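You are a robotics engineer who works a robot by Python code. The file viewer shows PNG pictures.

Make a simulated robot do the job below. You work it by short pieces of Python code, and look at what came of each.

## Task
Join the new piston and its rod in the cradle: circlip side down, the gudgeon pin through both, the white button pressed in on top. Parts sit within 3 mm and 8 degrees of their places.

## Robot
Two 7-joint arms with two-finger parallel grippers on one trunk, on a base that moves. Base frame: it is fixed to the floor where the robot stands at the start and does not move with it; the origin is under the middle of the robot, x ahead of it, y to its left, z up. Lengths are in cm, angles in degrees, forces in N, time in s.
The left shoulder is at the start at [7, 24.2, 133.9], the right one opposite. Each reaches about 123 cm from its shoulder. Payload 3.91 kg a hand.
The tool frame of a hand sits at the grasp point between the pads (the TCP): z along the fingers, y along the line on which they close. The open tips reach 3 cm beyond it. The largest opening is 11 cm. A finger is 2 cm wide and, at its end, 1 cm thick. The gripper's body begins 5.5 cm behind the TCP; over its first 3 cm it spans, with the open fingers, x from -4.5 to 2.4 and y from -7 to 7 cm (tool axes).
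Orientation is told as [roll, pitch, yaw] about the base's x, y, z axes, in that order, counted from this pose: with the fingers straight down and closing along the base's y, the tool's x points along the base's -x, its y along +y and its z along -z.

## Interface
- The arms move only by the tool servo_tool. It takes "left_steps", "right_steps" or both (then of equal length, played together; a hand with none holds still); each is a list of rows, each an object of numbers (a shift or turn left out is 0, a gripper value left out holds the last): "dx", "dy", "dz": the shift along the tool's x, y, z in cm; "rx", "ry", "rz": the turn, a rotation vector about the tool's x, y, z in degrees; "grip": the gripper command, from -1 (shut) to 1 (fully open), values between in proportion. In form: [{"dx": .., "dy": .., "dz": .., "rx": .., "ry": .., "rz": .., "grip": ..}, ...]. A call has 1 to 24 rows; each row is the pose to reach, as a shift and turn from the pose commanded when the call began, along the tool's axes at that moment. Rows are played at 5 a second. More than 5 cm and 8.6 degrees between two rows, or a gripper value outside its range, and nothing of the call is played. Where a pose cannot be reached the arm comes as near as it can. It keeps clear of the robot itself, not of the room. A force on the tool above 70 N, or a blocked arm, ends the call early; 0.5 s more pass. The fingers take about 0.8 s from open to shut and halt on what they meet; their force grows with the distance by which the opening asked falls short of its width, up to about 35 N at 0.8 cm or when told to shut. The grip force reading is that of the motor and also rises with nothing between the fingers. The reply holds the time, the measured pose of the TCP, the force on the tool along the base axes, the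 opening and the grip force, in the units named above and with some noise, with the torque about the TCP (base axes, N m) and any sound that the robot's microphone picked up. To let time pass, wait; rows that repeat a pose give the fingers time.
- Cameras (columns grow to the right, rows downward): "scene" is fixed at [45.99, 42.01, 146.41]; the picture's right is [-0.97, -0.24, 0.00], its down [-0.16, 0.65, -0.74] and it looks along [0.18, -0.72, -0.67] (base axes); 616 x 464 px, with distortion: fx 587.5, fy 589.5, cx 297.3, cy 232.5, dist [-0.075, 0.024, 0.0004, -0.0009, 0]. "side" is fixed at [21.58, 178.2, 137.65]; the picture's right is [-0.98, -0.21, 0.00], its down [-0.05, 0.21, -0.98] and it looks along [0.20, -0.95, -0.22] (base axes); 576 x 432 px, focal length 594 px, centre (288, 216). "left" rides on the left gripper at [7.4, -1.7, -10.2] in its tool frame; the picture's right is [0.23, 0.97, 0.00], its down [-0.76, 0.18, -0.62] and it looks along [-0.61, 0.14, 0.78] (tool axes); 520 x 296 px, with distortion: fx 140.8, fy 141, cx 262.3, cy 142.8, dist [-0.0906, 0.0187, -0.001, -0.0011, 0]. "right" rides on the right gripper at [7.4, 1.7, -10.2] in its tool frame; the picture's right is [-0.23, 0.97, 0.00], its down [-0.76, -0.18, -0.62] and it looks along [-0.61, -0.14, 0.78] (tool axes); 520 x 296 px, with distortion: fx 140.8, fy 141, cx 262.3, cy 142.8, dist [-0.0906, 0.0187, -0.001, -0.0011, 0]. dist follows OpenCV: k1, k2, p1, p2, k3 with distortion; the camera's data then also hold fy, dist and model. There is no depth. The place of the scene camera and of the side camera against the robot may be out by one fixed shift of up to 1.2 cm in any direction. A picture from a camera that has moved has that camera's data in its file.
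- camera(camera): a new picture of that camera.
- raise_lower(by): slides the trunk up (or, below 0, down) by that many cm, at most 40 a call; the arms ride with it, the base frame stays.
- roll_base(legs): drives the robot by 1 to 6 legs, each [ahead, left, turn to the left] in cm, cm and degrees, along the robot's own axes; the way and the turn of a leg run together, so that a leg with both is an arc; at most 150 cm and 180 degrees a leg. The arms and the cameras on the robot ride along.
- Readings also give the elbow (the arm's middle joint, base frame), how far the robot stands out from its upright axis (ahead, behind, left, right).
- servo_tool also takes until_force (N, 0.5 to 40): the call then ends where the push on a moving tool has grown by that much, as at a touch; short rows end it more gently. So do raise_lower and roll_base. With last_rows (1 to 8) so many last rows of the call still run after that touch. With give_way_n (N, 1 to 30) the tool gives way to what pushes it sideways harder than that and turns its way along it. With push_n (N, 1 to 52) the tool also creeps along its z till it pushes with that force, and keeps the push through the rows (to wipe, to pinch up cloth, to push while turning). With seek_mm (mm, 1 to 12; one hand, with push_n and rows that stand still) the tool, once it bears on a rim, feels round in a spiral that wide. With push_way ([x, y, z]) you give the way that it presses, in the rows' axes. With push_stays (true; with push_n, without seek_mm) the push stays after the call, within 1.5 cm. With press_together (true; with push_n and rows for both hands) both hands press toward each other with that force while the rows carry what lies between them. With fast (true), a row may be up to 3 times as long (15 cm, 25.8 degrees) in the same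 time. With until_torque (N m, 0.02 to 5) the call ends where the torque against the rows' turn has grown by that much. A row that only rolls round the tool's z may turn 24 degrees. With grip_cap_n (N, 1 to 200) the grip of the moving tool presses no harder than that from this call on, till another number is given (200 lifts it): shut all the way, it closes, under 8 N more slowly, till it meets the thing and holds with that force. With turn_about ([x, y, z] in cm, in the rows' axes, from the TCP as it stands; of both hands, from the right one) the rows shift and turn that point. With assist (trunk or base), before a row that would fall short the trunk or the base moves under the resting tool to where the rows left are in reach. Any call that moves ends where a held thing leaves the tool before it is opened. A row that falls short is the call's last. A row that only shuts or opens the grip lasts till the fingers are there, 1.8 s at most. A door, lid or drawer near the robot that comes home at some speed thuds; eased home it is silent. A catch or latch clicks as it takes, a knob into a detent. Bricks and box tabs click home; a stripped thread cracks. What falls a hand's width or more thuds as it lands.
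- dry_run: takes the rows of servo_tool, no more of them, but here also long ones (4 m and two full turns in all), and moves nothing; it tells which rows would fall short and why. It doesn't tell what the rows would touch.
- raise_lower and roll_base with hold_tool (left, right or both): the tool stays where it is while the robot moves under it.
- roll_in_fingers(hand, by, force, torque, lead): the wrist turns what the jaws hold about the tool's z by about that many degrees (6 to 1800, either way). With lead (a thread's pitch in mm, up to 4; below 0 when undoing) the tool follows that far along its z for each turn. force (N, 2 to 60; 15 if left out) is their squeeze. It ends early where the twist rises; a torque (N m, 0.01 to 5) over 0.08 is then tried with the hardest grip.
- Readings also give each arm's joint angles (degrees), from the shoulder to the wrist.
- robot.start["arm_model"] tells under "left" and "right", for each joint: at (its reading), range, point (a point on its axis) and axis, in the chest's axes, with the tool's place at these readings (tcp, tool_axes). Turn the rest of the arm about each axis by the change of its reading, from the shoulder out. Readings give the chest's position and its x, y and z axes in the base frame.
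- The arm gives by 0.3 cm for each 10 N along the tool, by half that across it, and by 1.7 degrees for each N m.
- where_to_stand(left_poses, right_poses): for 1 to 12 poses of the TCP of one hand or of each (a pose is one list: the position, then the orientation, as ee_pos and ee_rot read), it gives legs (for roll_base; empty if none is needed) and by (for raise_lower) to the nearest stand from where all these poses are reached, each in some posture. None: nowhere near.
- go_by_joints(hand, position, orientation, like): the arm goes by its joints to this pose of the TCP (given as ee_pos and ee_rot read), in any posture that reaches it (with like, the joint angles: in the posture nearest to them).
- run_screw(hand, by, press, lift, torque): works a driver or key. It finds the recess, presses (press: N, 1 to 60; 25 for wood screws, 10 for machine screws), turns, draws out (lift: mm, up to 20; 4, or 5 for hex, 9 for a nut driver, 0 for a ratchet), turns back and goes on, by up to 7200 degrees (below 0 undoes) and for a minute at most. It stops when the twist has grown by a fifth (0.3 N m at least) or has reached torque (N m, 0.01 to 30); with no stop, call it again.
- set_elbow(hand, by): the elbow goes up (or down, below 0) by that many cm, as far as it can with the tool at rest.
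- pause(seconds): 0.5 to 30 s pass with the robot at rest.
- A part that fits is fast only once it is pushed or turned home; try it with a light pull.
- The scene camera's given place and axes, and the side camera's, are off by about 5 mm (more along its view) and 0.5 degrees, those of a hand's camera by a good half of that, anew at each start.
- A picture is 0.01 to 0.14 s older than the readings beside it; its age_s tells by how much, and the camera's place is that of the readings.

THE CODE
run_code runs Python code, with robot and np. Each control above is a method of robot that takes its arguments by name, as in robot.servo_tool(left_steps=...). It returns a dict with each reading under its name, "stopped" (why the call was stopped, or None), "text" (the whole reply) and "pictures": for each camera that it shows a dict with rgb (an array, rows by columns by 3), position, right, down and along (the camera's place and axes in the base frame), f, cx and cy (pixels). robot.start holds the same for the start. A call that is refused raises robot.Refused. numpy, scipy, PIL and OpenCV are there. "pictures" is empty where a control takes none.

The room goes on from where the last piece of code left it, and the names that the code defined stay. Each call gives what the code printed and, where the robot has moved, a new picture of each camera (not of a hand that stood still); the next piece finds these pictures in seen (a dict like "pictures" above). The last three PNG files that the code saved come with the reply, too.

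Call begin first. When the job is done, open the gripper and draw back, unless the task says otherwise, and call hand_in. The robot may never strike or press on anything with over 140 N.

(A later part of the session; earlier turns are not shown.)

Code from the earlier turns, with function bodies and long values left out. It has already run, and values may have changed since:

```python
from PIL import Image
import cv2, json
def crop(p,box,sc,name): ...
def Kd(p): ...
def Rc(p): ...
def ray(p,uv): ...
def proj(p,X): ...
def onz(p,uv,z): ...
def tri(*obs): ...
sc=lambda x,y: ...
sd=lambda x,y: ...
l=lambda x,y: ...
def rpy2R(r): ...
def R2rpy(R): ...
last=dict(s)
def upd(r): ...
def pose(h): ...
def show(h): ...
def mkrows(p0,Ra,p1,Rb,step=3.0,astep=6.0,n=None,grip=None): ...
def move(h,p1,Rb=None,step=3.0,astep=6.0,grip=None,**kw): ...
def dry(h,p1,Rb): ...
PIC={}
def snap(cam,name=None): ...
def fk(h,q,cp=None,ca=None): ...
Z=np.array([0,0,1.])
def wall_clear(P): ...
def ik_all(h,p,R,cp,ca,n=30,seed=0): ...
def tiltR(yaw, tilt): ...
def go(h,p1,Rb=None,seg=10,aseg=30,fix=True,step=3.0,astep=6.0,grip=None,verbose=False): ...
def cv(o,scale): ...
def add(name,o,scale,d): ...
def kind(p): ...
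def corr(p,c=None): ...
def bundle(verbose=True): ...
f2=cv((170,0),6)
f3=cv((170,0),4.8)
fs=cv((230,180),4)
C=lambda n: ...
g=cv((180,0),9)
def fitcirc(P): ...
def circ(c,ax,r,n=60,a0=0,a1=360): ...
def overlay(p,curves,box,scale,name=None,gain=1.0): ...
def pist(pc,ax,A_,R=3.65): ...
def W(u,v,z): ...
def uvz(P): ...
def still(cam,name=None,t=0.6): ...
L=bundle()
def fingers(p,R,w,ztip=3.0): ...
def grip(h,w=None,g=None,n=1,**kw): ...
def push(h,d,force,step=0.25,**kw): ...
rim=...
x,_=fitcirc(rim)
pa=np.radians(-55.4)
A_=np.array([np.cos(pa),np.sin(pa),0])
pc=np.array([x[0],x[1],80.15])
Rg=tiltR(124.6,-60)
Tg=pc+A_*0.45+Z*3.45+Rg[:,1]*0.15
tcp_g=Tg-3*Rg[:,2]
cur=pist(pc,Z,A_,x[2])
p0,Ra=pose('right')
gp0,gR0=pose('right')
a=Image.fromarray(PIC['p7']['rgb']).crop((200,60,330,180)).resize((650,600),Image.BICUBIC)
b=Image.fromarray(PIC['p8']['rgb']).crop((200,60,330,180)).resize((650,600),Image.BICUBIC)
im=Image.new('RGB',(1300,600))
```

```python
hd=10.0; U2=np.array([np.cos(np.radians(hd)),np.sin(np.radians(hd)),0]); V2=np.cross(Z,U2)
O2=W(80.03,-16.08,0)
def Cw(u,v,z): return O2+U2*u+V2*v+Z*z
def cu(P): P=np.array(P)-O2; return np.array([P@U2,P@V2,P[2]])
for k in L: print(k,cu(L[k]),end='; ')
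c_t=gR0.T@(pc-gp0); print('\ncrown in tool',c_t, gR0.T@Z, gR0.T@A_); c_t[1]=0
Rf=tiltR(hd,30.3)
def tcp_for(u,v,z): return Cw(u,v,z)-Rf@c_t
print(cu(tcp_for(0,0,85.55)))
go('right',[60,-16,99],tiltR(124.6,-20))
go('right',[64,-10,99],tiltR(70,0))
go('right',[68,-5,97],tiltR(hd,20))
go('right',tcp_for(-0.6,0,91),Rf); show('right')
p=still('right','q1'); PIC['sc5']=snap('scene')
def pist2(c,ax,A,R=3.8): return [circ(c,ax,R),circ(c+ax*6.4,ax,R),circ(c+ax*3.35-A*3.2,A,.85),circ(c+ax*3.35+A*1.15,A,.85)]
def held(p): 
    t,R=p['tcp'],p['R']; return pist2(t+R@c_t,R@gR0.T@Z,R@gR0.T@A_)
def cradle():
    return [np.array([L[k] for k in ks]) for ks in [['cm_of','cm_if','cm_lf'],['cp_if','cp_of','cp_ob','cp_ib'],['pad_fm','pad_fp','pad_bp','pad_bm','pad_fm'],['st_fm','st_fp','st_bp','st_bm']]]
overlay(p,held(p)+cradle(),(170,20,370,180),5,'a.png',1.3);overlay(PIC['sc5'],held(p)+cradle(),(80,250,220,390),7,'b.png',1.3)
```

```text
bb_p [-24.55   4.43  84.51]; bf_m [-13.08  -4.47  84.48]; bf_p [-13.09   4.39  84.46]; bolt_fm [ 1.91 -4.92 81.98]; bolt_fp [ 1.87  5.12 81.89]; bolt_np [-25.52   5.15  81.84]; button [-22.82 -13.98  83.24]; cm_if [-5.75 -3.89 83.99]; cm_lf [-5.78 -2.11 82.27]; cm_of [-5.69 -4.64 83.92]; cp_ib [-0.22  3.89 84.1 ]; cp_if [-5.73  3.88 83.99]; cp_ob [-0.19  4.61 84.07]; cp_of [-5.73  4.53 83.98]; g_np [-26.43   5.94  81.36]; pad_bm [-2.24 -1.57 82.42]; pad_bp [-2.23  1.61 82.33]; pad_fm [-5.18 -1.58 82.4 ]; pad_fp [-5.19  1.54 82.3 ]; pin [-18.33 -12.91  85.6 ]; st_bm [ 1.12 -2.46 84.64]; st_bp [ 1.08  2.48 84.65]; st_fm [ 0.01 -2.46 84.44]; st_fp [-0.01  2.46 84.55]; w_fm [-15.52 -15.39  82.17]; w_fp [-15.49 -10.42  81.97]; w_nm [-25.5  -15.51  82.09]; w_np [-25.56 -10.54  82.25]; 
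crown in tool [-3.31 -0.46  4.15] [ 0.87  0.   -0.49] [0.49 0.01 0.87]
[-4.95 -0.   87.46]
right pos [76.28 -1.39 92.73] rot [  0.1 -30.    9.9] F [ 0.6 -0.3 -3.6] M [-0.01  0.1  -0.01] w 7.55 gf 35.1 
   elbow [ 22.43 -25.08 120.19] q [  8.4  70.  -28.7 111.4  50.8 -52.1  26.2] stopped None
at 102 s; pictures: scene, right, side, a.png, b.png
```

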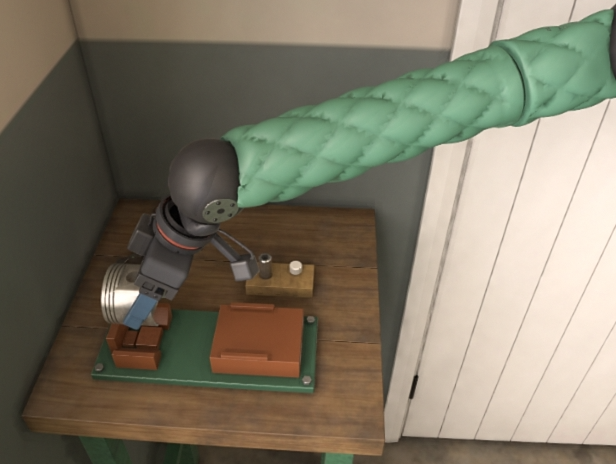

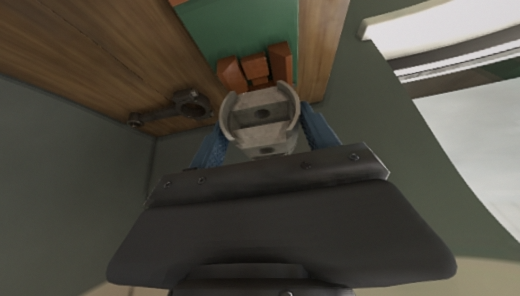

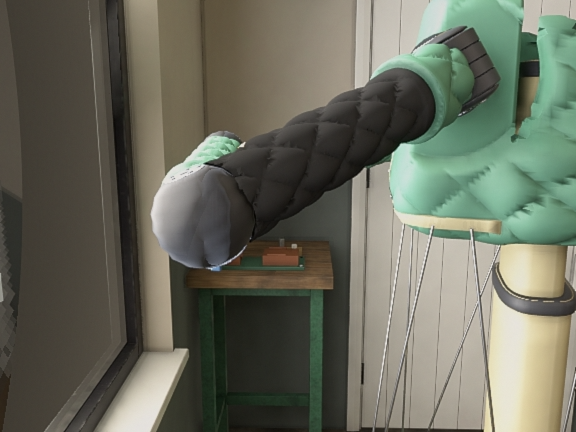

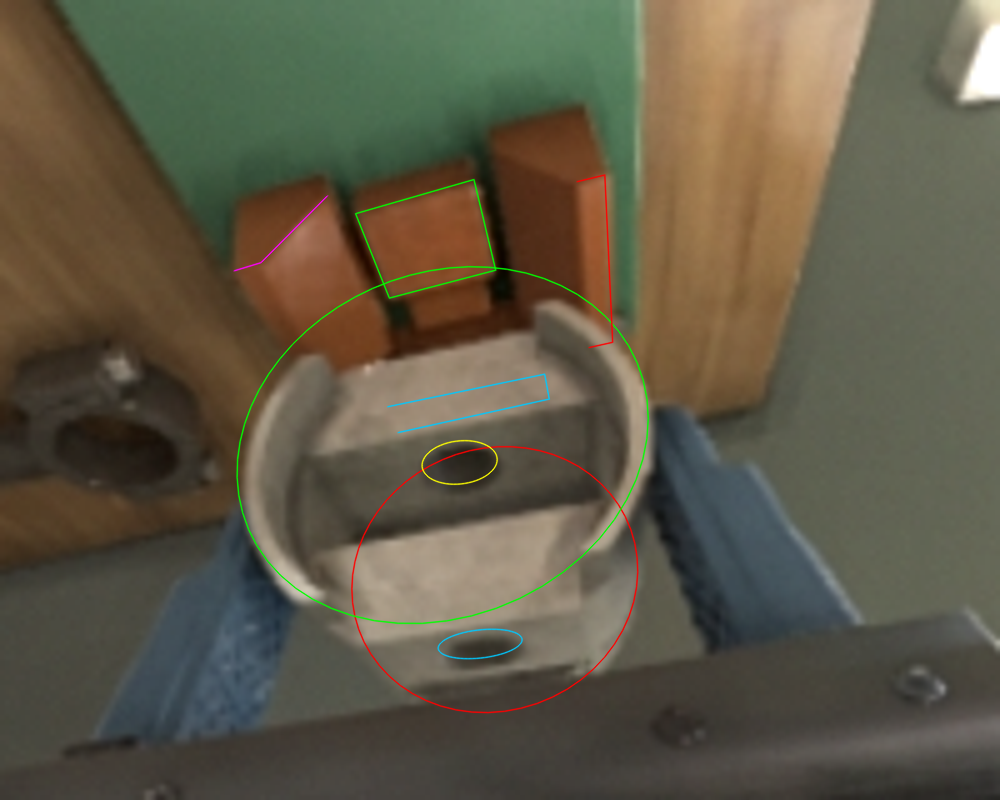

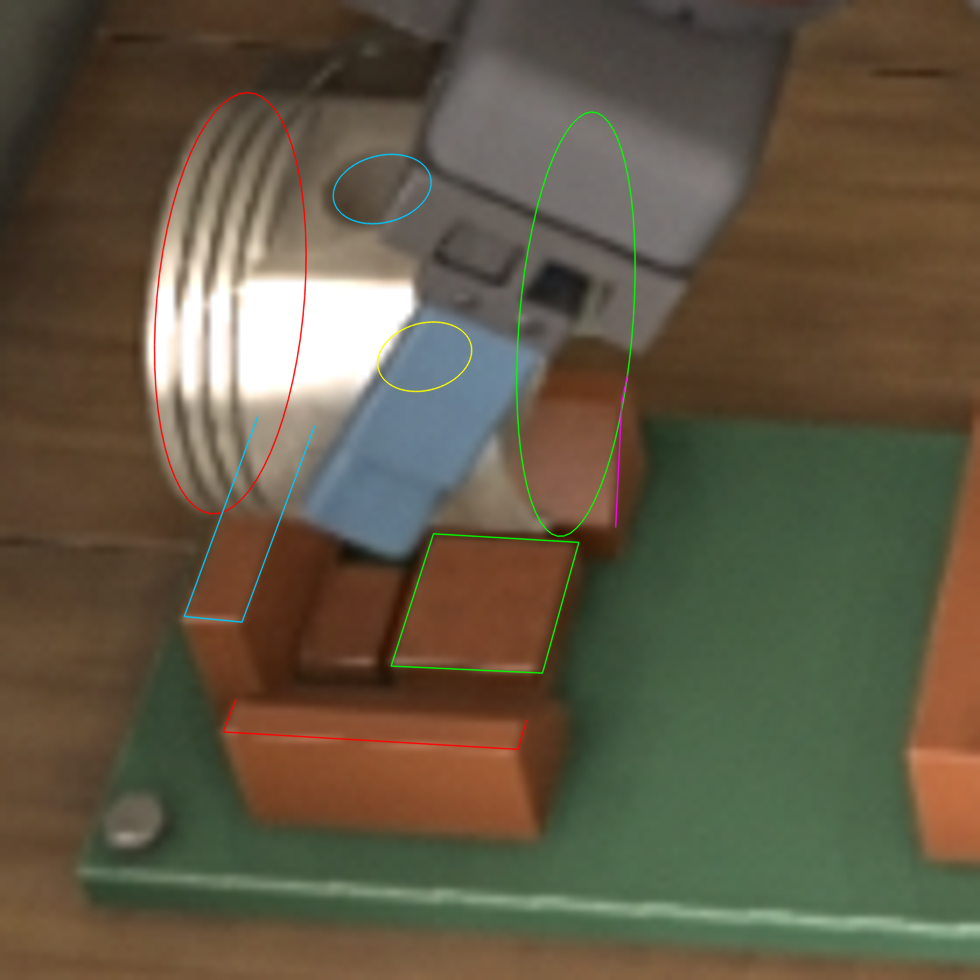

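```python
go('right',tcp_for(-0.5,0,88.8),Rf)
r=push('right',tcp_for(-0.5,0,86.9)-pose('right')[0],4,step=0.2); show('right'); print(cu(pose('right')[0]+Rf@c_t))
r=push('right',U2*1.0,3,step=0.06); show('right'); print(cu(pose('right')[0]+Rf@c_t))
upd(robot.pause(seconds=0.6)); show('right'); print(cu(pose('right')[0]+Rf@c_t))
p=snap('right','q2'); PIC['sc6']=snap('scene')
overlay(p,held(p)+cradle(),(170,20,370,180),5,'a.png',1.3);overlay(PIC['sc6'],held(p)+cradle(),(80,250,220,390),7,'b.png',1.3)
```

```text
right pos [76.26 -1.44 88.87] rot [ -0.1 -30.5  10. ] F [ 0.6  0.6 -3.9] M [-0.04  0.09  0.  ] w 7.55 gf 35.4 
   elbow [ 22.36 -23.8  117.45] q [  7.3  67.4 -29.8 108.6  47.9 -49.6  25.5] stopped None
[-0.49  0.02 86.96]
right pos [76.42 -1.42 88.89] rot [ -0.2 -30.4  10.1] F [-0.8  0.  -3.4] M [-0.09  0.18  0.01] w 7.55 gf 35.0 
   elbow [ 22.57 -23.92 117.66] q [  7.6  67.2 -29.9 108.5  47.9 -49.9  25.4] stopped stopped in row 7 (right hand): the force on the tool changed by as much as was asked; the commanded pose now lies on the row's line, as far along as the tool got
[-0.33  0.01 86.98]
right pos [76.42 -1.42 88.89] rot [ -0.2 -30.4  10.1] F [-1.1  0.3 -3. ] M [-0.04  0.13  0.  ] w 7.55 gf 34.6 
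   elbow [ 22.57 -23.92 117.66] q [  7.6  67.2 -29.9 108.5  47.9 -49.9  25.4] stopped None
[-0.33  0.01 86.98]
at 109 s; pictures: scene, right, side, a.png, b.png
```

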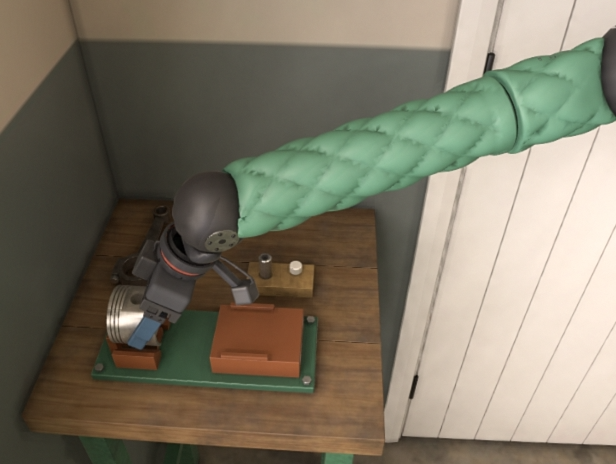

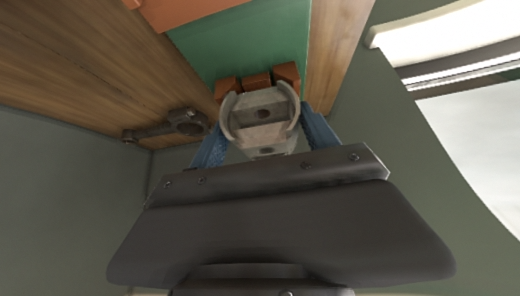

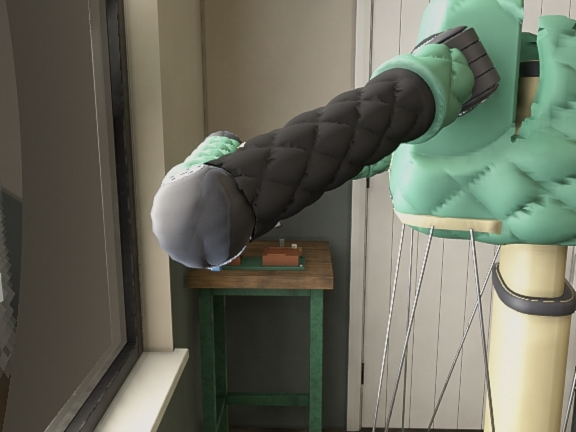

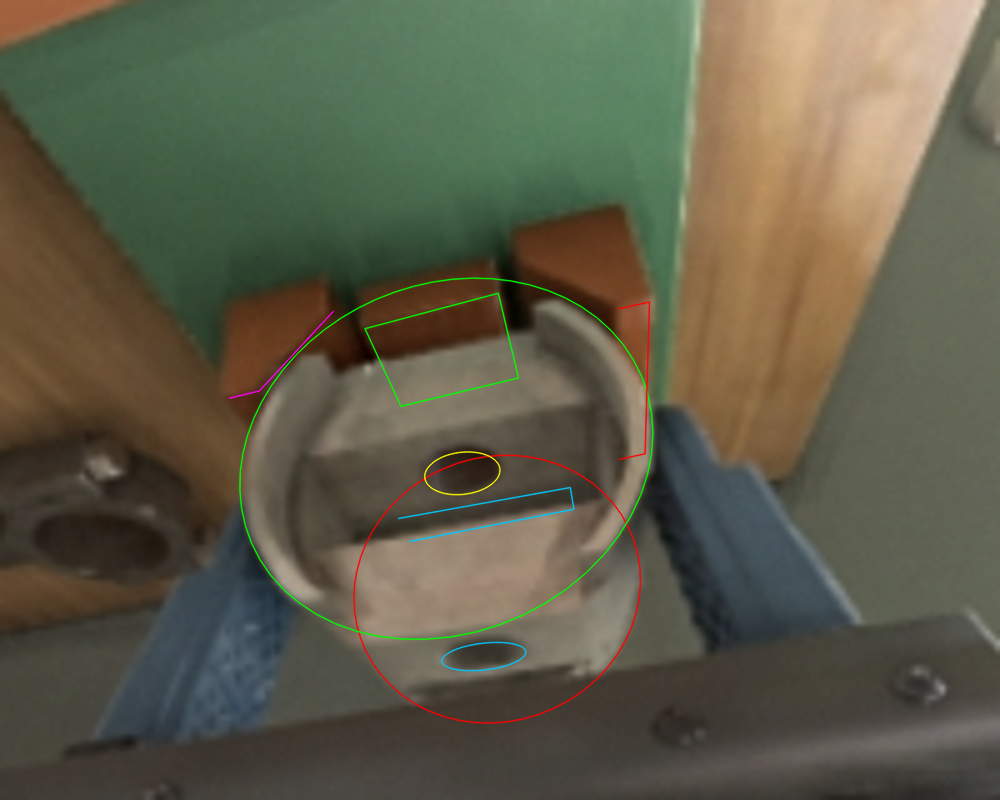

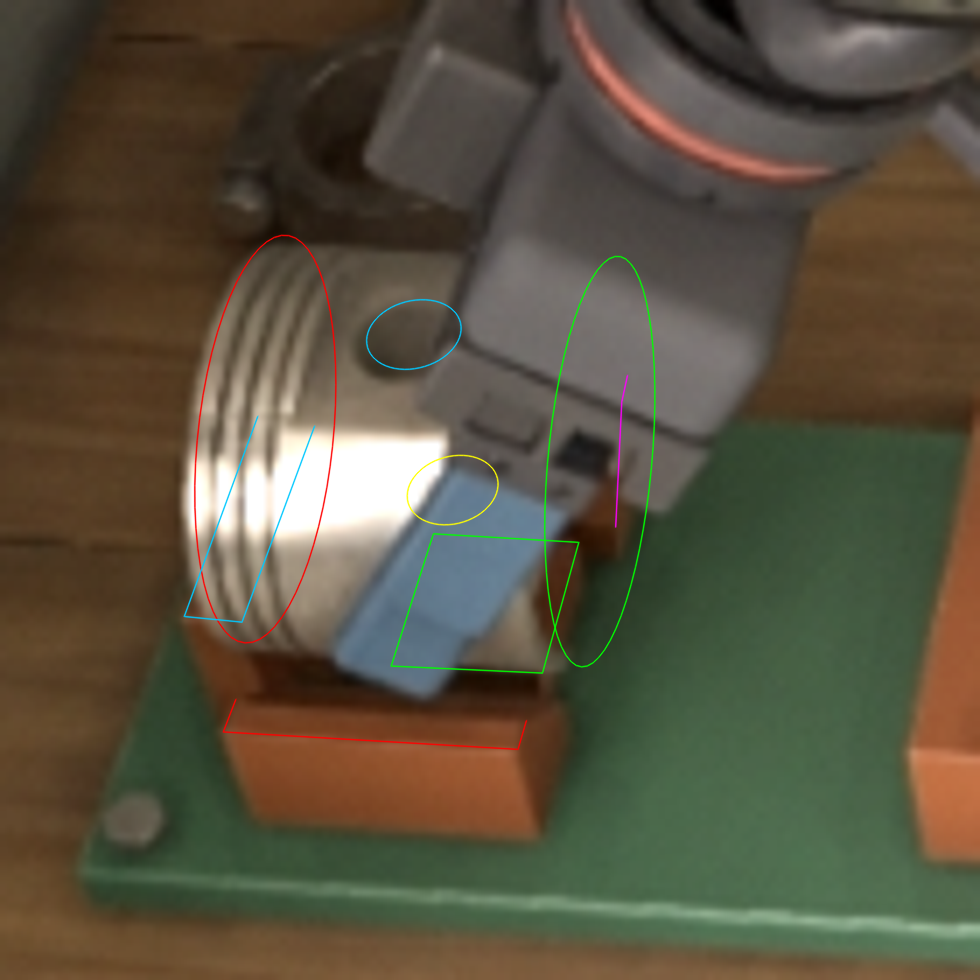

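```python
def nudge(h,d,n=2):
    p0,Ra=pose(h); return upd(robot.servo_tool(**{h+'_steps':mkrows(p0,Ra,p0+np.array(d,float),Ra,n=n)}))
nudge('right',-U2*0.06)
r=push('right',-Z*2.0,5,step=0.1); show('right'); print(cu(pose('right')[0]+Rf@c_t))
upd(robot.pause(seconds=0.6)); show('right'); print(cu(pose('right')[0]+Rf@c_t))
p=snap('right','q3'); PIC['sc7']=snap('scene')
overlay(p,cradle(),(170,20,370,180),5,'a.png',1.3);overlay(PIC['sc7'],[],(80,250,220,390),7,'b.png',1.3)
```

```text
right pos [76.56 -1.5  87.63] rot [ -0.2 -30.5  10. ] F [ 0.2  0.7 -2.6] M [0.01 0.11 0.02] w 7.55 gf 35.2 
   elbow [ 22.45 -23.6  116.86] q [  7.4  66.5 -30.2 107.6  47.3 -49.3  25.1] stopped stopped in row 14 (right hand): the force on the tool changed by as much as was asked; the commanded pose now lies on the row's line, as far along as the tool got
[-0.21 -0.09 85.72]
right pos [76.53 -1.56 87.71] rot [ -0.1 -30.5  10. ] F [ 0.7  0.1 -3.4] M [-0.05  0.14  0.02] w 7.55 gf 35.1 
   elbow [ 22.48 -23.74 117.12] q [  7.4  66.6 -30.2 107.6  47.5 -49.2  25. ] stopped None
[-0.25 -0.14 85.8 ]
at 113 s; pictures: scene, right, side, a.png, b.png
```

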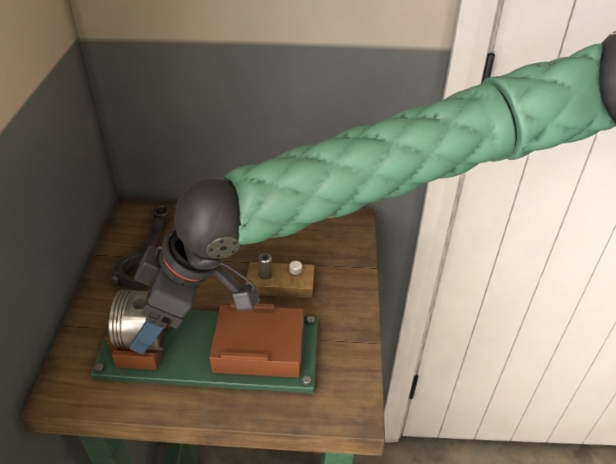

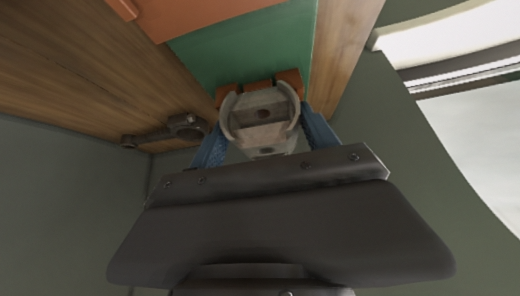

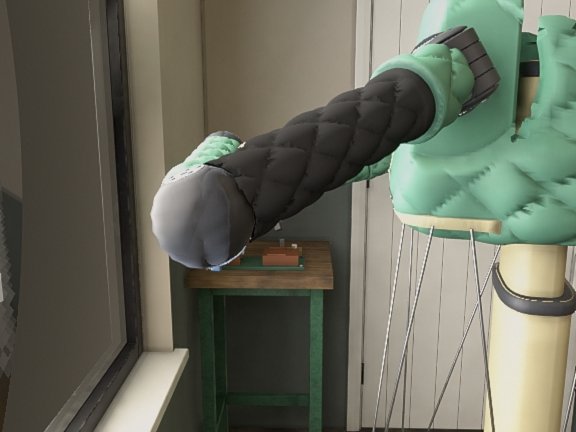

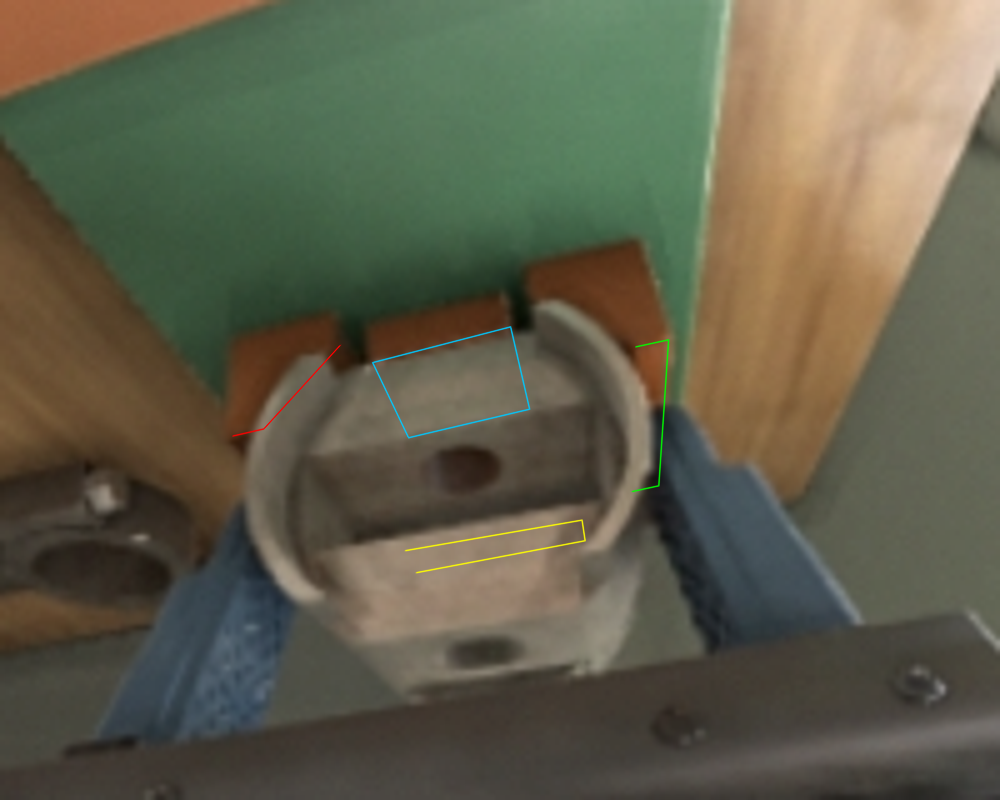

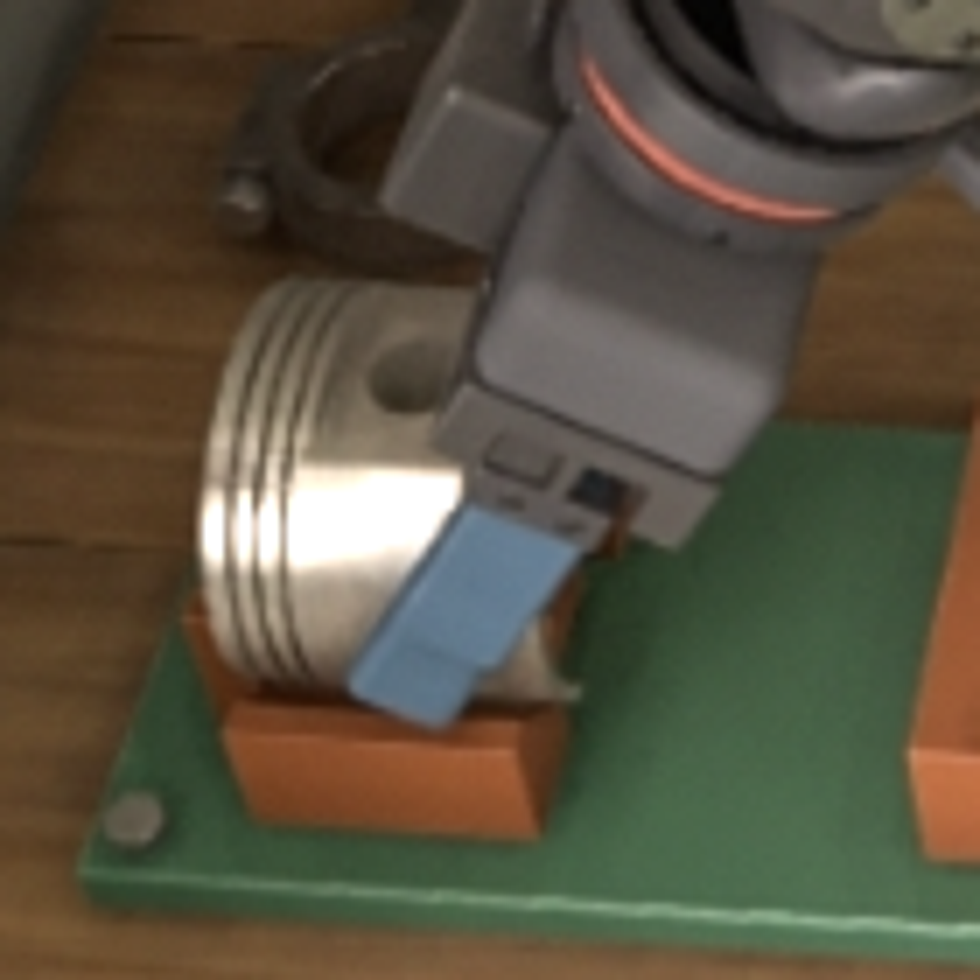

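```python
for i in range(4):
    nudge('right',-Z*0.08); upd(robot.pause(seconds=0.5)); show('right'); print(cu(pose('right')[0]+Rf@c_t))
    if last['right_ft_force'][2]>0.5: break
```

```text
right pos [76.45 -1.5  87.67] rot [ -0.4 -30.7  10.2] F [ 0.1 -0.1 -0.4] M [-0.08  0.07  0.02] w 7.55 gf 34.6 
   elbow [ 22.37 -23.54 116.94] q [  7.4  66.5 -30.2 107.6  47.  -49.3  25.2] stopped None
[-0.32 -0.07 85.76]
right pos [76.44 -1.5  87.66] rot [ -0.4 -30.7  10.2] F [ 0.1 -0.1  3.3] M [-0.1   0.    0.03] w 7.55 gf 34.9 
   elbow [ 22.37 -23.54 116.94] q [  7.3  66.5 -30.2 107.6  47.1 -49.1  25.1] stopped None
[-0.33 -0.07 85.75]
at 115 s; pictures: scene, side
```

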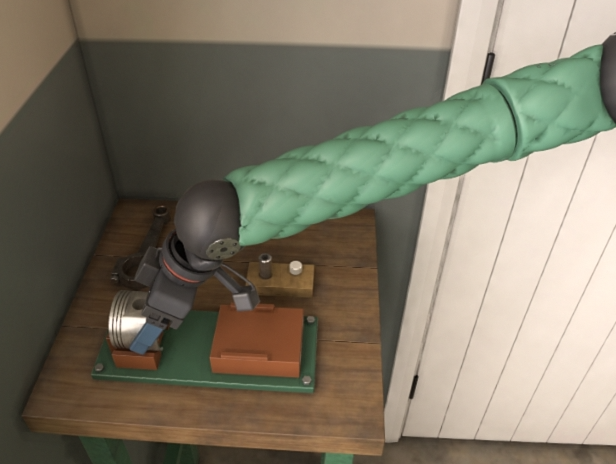

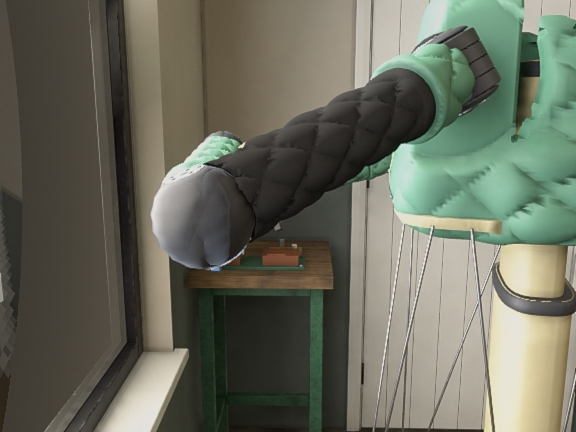

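```python
nudge('right',Z*0.05)
robot.servo_tool(right_steps=[{'grip':w/5.5-1} for w in (7.3,7.6,7.9,8.3,9.0,10.5)])
p=still('right','q4'); show('right')
p0,Ra=pose('right')
go('right',p0-Ra[:,2]*4+Z*3,Ra,step=1.5)
go('right',Cw(-6,3,96),tiltR(50,0))
def cam_t(h='right'):
    p=corr(PIC['q4']); return PIC['q4']['R'].T@(p['position']-PIC['q4']['tcp'])
ct=np.mean([PIC[n]['R'].T@(corr(PIC[n])['position']-PIC[n]['tcp']) for n in PIC if 'tcp' in PIC[n] and PIC[n].get('cam','right')=='right'],0); print(ct)
def cam_over(P,R): return np.array(P)-R@ct
Rv=tiltR(100,0)
go('right',cam_over(Cw(-3.3,0,104),Rv),Rv)
go('right',cam_over(Cw(-3.3,0,97.5),Rv),Rv); show('right')
p=still('right','v1'); PIC['sc8']=snap('scene')
cur=pist2(Cw(0,0,85.55),-U2,-Z)
overlay(p,cur+cradle(),(170,0,370,130),6,'a.png',1.0);crop(p,(225,0,295,70),13,'b.png');overlay(PIC['sc8'],cur,(80,250,220,390),7,'c.png',1.3)
```

```text
right pos [76.43 -1.51 87.72] rot [ -0.2 -30.4  10.2] F [ 0.1 -0.5  0.2] M [-0.01 -0.03 -0.01] w 10.5 gf 0.2 
   elbow [ 22.19 -23.62 117.27] q [  7.5  66.5 -30.2 107.6  47.6 -49.3  24.8] stopped None
[  7.3    1.79 -10.9 ]
right pos [78.93  6.33 86.66] rot [  0.   -0.1 100.1] F [-0.3 -0.2 -0.3] M [-0.01  0.01 -0.03] w 10.5 gf 0.1 
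   elbow [ 35.21 -18.58 113.96] q [ 32.5  56.9 -50.   99.4  60.5 -82.9 -66.2] stopped None
at 129 s; pictures: scene, right, side, a.png, b.png, c.png
```

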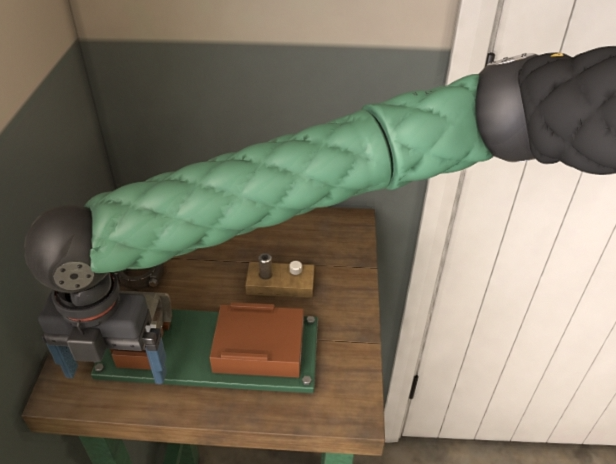

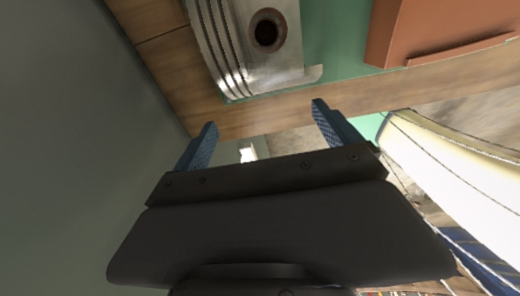

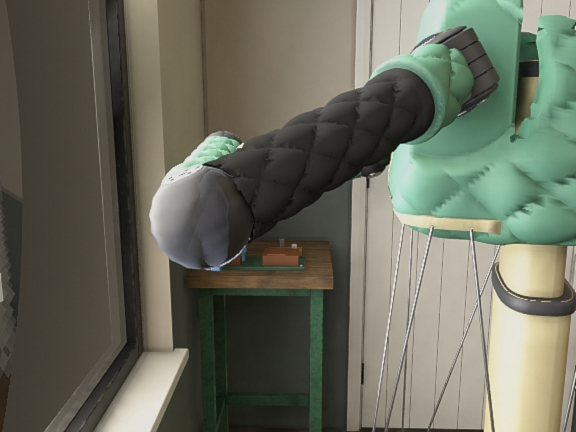

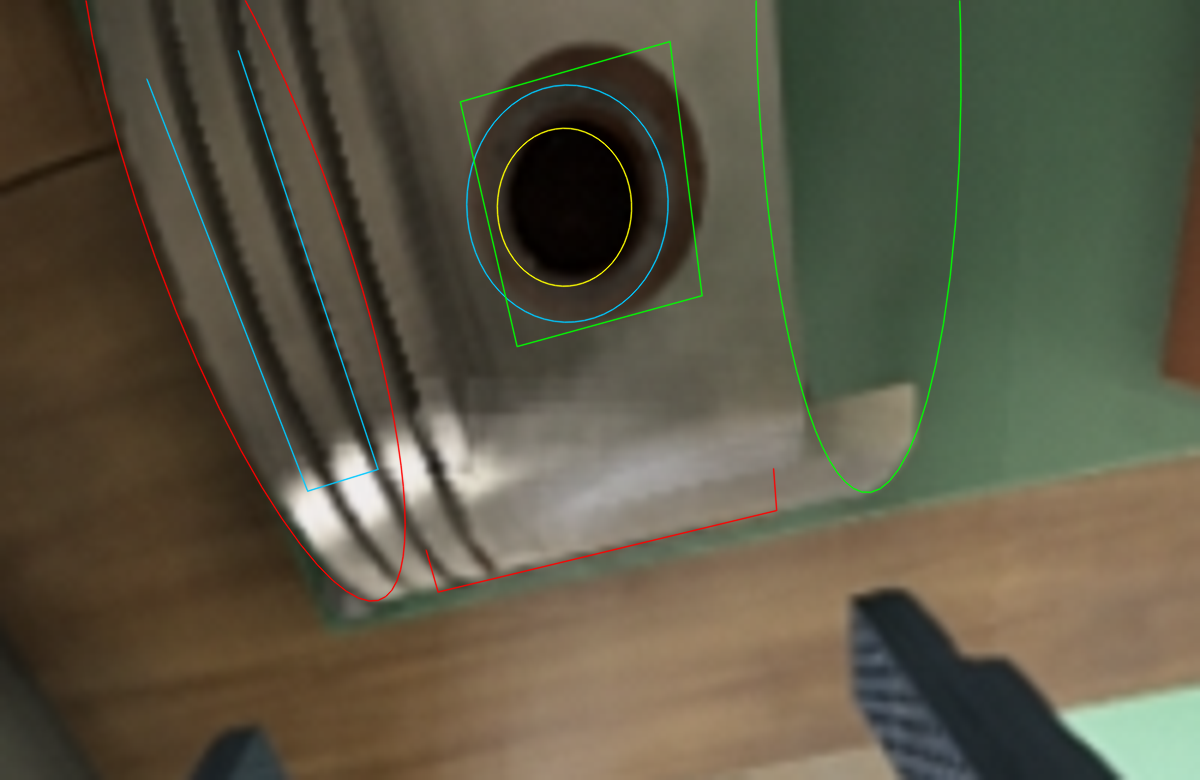

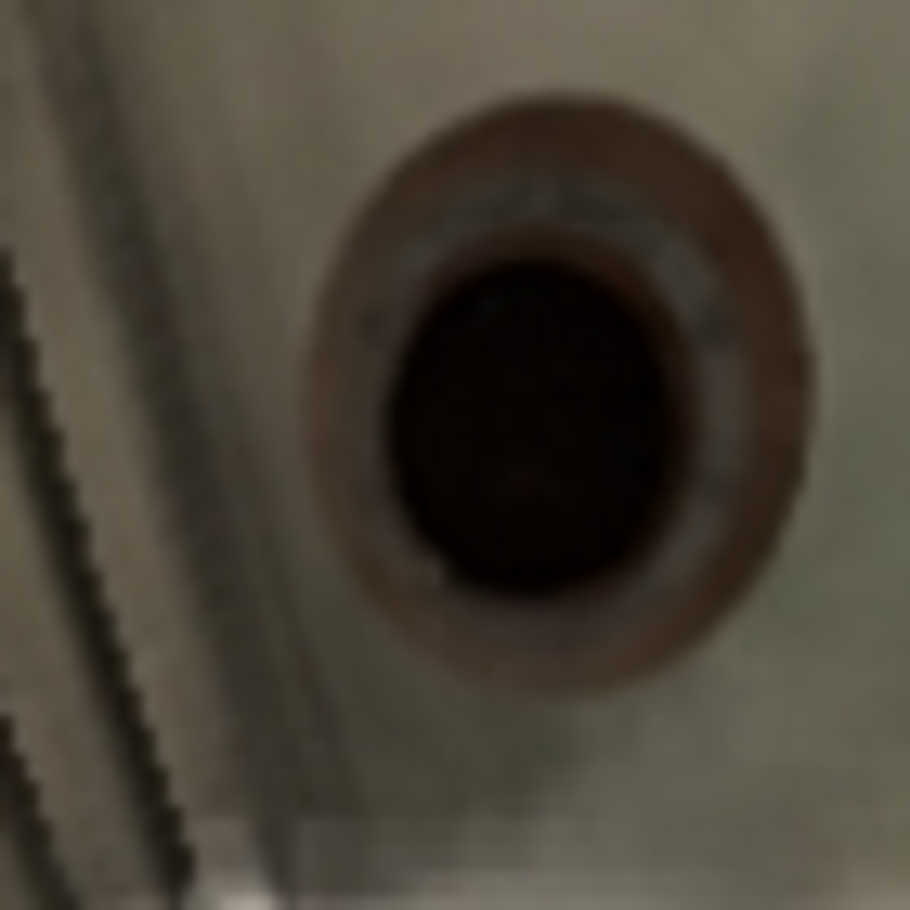

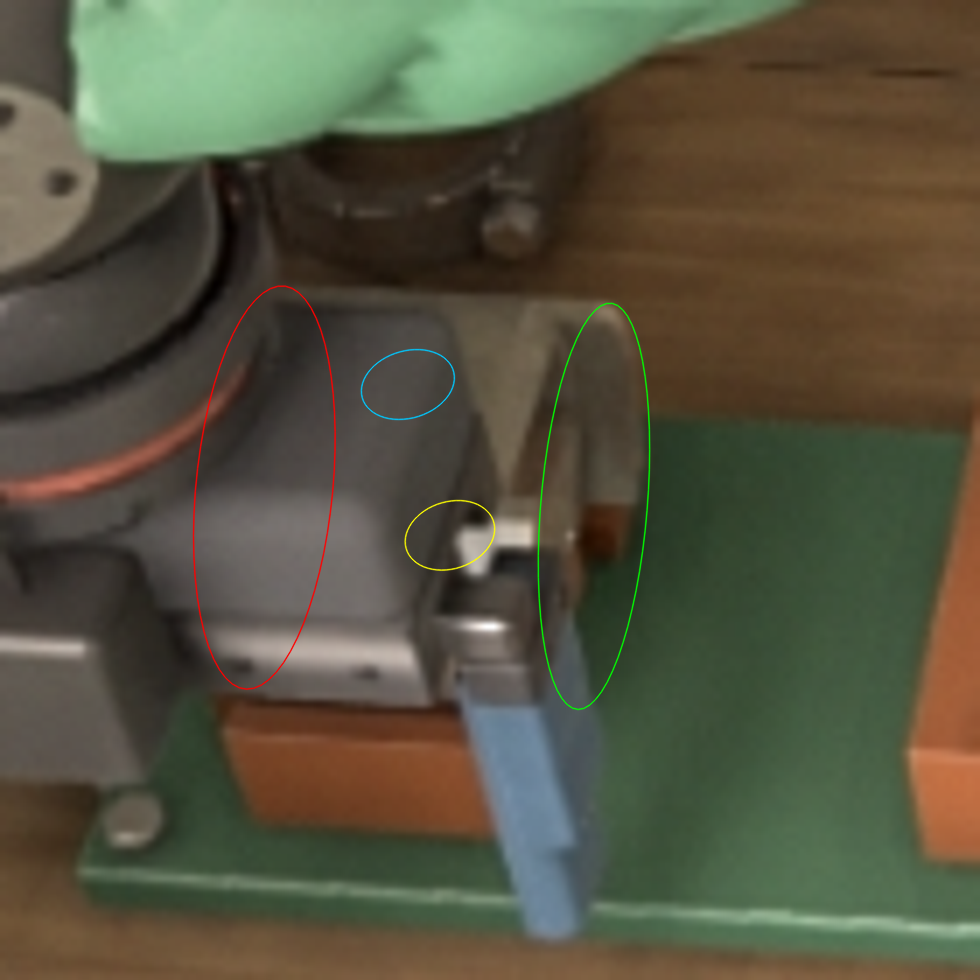

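```python
def avg(cam,n=12,name=None):
    ps=[snap(cam) for i in range(n)]
    p=dict(ps[-1]); p['rgb']=np.mean([q['rgb'].astype(float) for q in ps],0); p['cam']=cam
    if name: PIC[name]=p
    return p
def enh(p,box,scale,lo,hi,gam=1.0):
    a=p['rgb'][box[1]:box[3],box[0]:box[2]].astype(np.float32)
    a=cv2.resize(a,None,fx=scale,fy=scale,interpolation=cv2.INTER_CUBIC)
    return (np.clip((a-lo)/(hi-lo),0,1)**gam*255).astype(np.uint8)
p=avg('right',20,'v1a')
print(p['rgb'][33,250:285,0].round(1))
Image.fromarray(np.hstack([enh(p,(244,5,292,58),13,0,80,.6),enh(p,(244,5,292,58),13,0,16,1)])).save('a.png')
```

```text
[68.  64.2 61.9 57.2 36.6 11.9  8.2 10.  10.6 10.9 10.9 10.4 10.3  9.6  9.6 10.3  9.2  8.7  8.8  8.4  7.4  6.8  6.6  6.7  6.4  6.6 13.2 25.8 40.6
 56.2 63.9 63.4 59.6 54.2 55.8]
at 129 s; pictures: a.png
```

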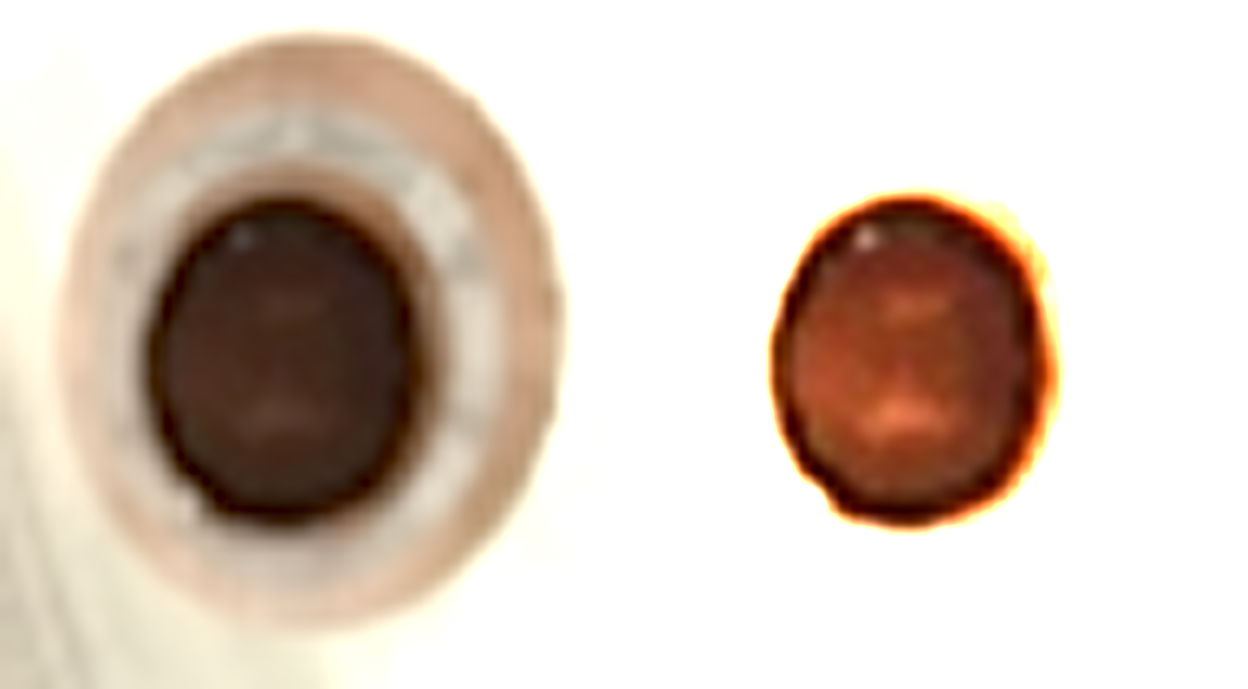

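```python
def fit_ellipse_pts(p,f,pts,z):
    P=np.array([onz(corr(p),f(*a),z) for a in pts]); x,res=fitcirc(P); return cu([x[0],x[1],z]),round(x[2],3),np.abs(res).max().round(2)
fb=cv((225,0),13)
print('bore top',fit_ellipse_pts(PIC['v1'],fb,[(565,90),(815,380),(560,700),(300,420),(380,190),(750,190),(745,590),(375,610)],88.75))
go('right',cam_over(Cw(-3.3,0,105),Rv),Rv)
go('right',Cw(0,-14,93),Rv); show('right')
p=still('right','rd1'); crop(p,(130,0,390,160),4.5,'a.png')
go('right',Cw(-3,-19,91),tiltR(10,0)); show('right')
p=still('right','rd2'); crop(p,(160,20,420,180),4.5,'b.png')
go('right',Cw(-10,-19,95),tiltR(10,0))
PIC['sc9']=avg('scene',4); crop(dict(rgb=PIC['sc9']['rgb'].astype(np.uint8)),(80,190,230,390),5,'c.png')
```

```text
bore top (array([-3.54, -0.09, 88.75]), np.float64(0.984), np.float64(0.02))
right pos [ 84.18 -14.41  93.04] rot [ 0.2  0.5 99.8] F [ 0.1 -0.5  0.5] M [-0.01  0.04  0.03] w 10.5 gf 0.0 
   elbow [ 34.32 -21.76 120.05] q [ 37.   63.2 -44.7  83.7  68.7 -83.3 -86.7] stopped None
right pos [ 81.98 -19.87  91.11] rot [-0.1 -0.3 10.1] F [-0.2  0.1 -0.4] M [-0.03  0.02 -0.01] w 10.5 gf 0.0 
   elbow [ 31.72 -22.22 118.61] q [ 29.3  63.5 -35.8  80.8  67.6 -82.3  -3.1] stopped None
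at 142 s; pictures: scene, right, side, a.png, b.png, c.png
```

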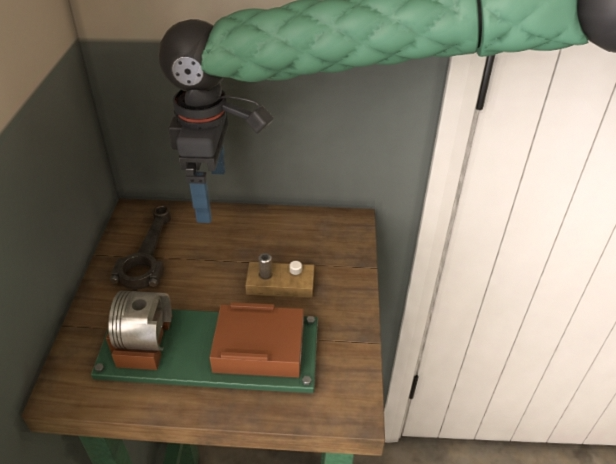

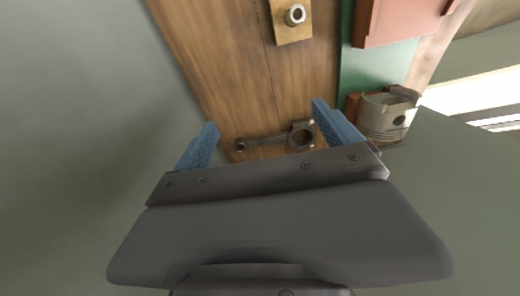

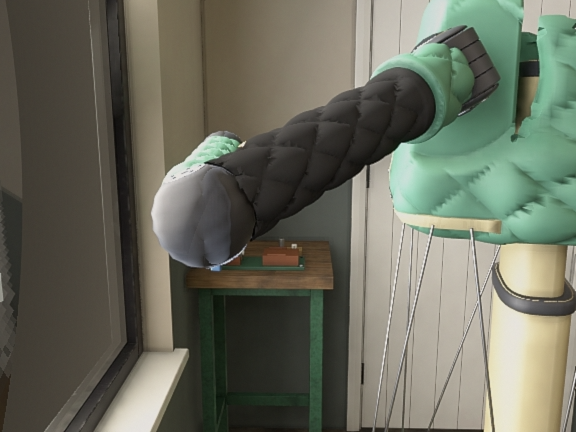

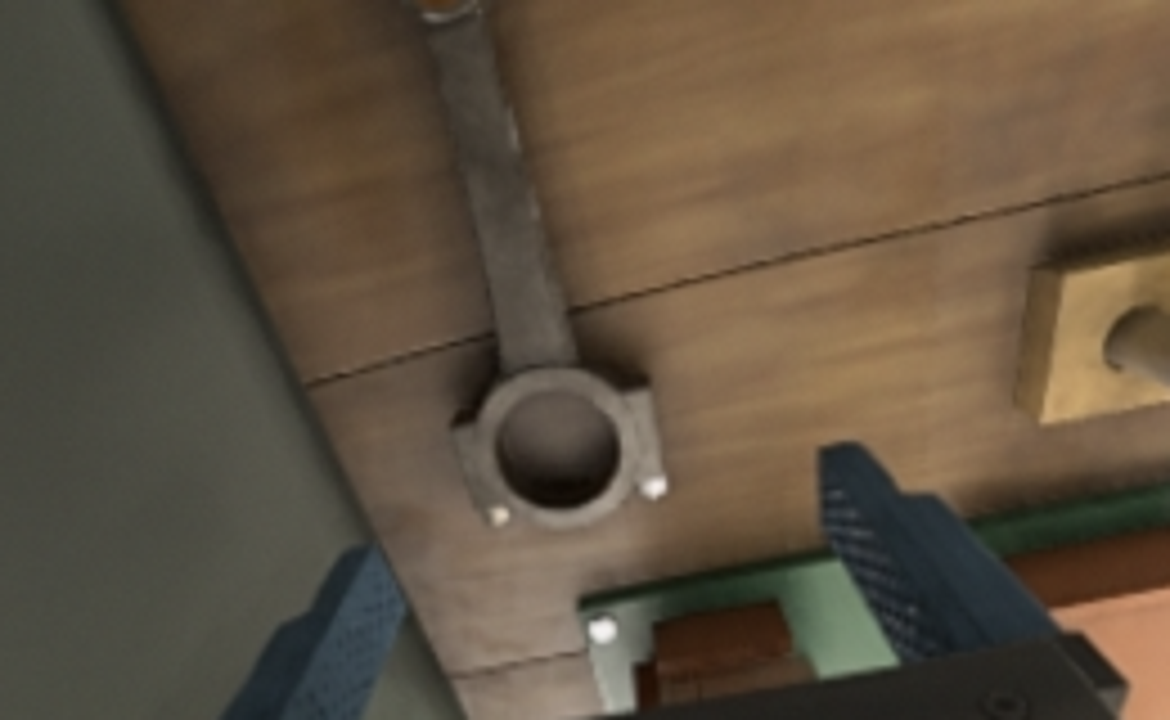

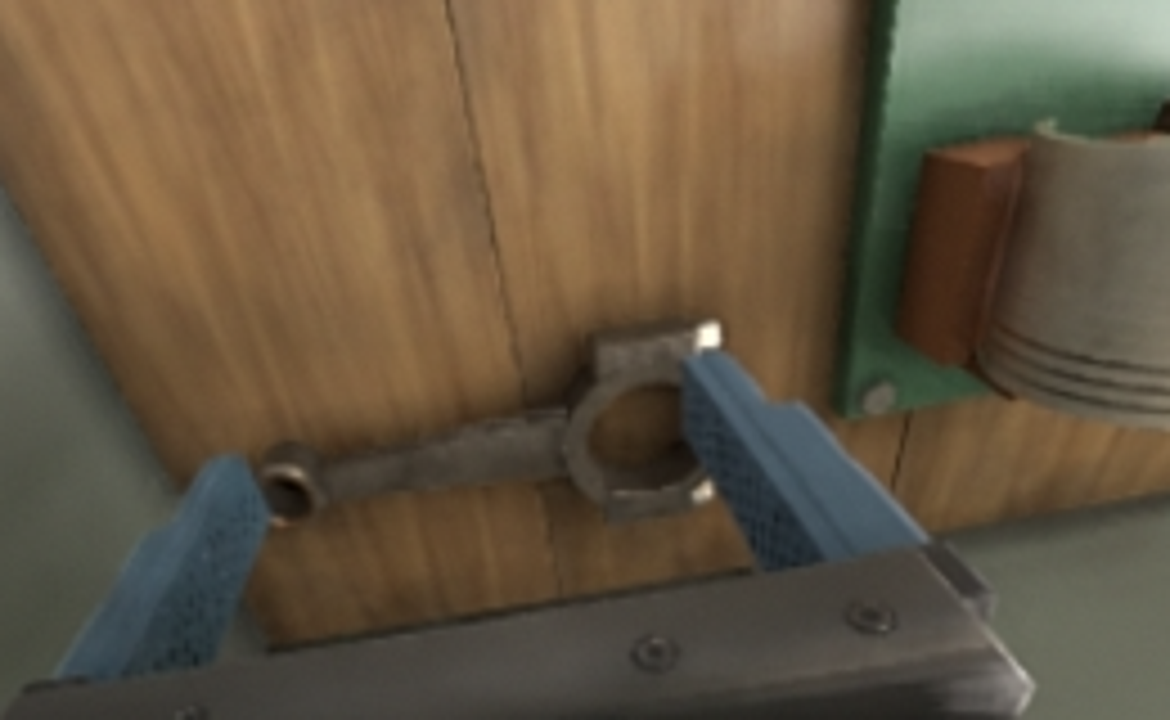

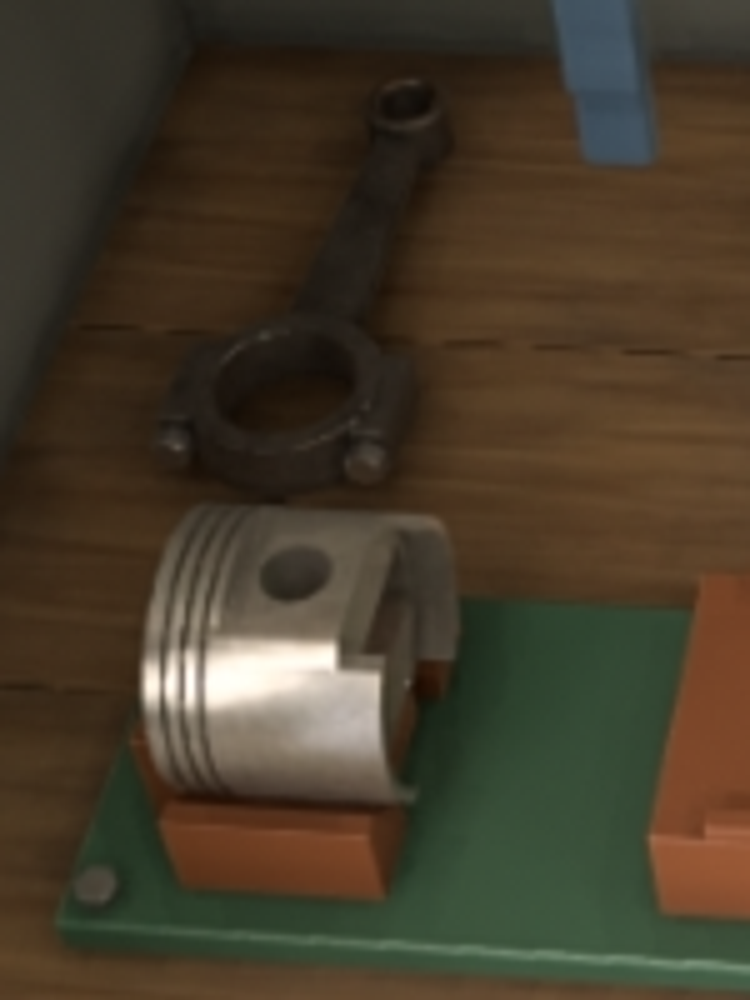

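```python
f1=cv((130,0),4.5); f2=cv((160,20),4.5); fs=cv((80,190),5)
def T(*a): 
    X,e=tri(*[(C(n),uv) for n,uv in a]); return cu(X),e
print('bore',T(('v1',fb(558,397)),('sc9',fs(297,573))))
print('small',T(('rd2',f2(286,494)),('sc9',fs(406,103))))
print('big',T(('rd1',f1(558,447)),('sc9',fs(285,384))))
print('big inner',fit_ellipse_pts(PIC['rd1'],f1,[(555,386),(620,443),(560,509),(496,450),(512,404),(602,402),(604,488),(515,493)],82.3))
print('big outer',fit_ellipse_pts(PIC['rd1'],f1,[(552,365),(565,530),(476,430),(500,385),(610,380),(520,519),(615,510)],82.3))
for n,a in [('shank a',(500,368)),('shank b',(578,358)),('shank c',(428,40)),('shank d',(487,25)),('boss',(451,428)),('boss',(650,388)),('boss',(485,507)),('boss',(664,478))]: print(n,cu(onz(C('rd1'),f1(*a),81.8)))
for a in [(130,20),(305,385),(465,715)]: print('wall',cu(onz(C('rd1'),f1(*a),80.15)))
for a in [(5,190),(180,490)]: print('wall R',cu(onz(C('rd2'),f2(*a),80.15)))
```

```text
bore (array([-3.52, -0.13, 88.68]), [0.05, 0.05])
small (array([  1.16, -26.92,  81.92]), [0.07, 0.07])
big (array([  1.75, -13.42,  81.88]), [0.01, 0.01])
big inner (array([  1.72, -13.45,  82.3 ]), np.float64(2.252), np.float64(0.07))
big outer (array([  1.67, -13.35,  82.3 ]), np.float64(3.05), np.float64(0.05))
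shank a [  2.92 -16.53  81.8 ]
shank b [  0.28 -16.23  81.8 ]
shank c [  2.12 -25.25  81.8 ]
shank d [  0.49 -25.16  81.8 ]
boss [  5.28 -14.97  81.8 ]
boss [ -1.88 -14.7   81.8 ]
boss [  5.12 -11.75  81.8 ]
boss [ -1.78 -11.33  81.8 ]
wall [ 10.55 -28.19  80.15]
wall [ 10.54 -17.41  80.15]
wall [10.7   0.11 80.15]
wall R [-10.86 -32.13  80.15]
wall R [  0.89 -32.04  80.15]
at 142 s; pictures: none, as the robot has not moved
```

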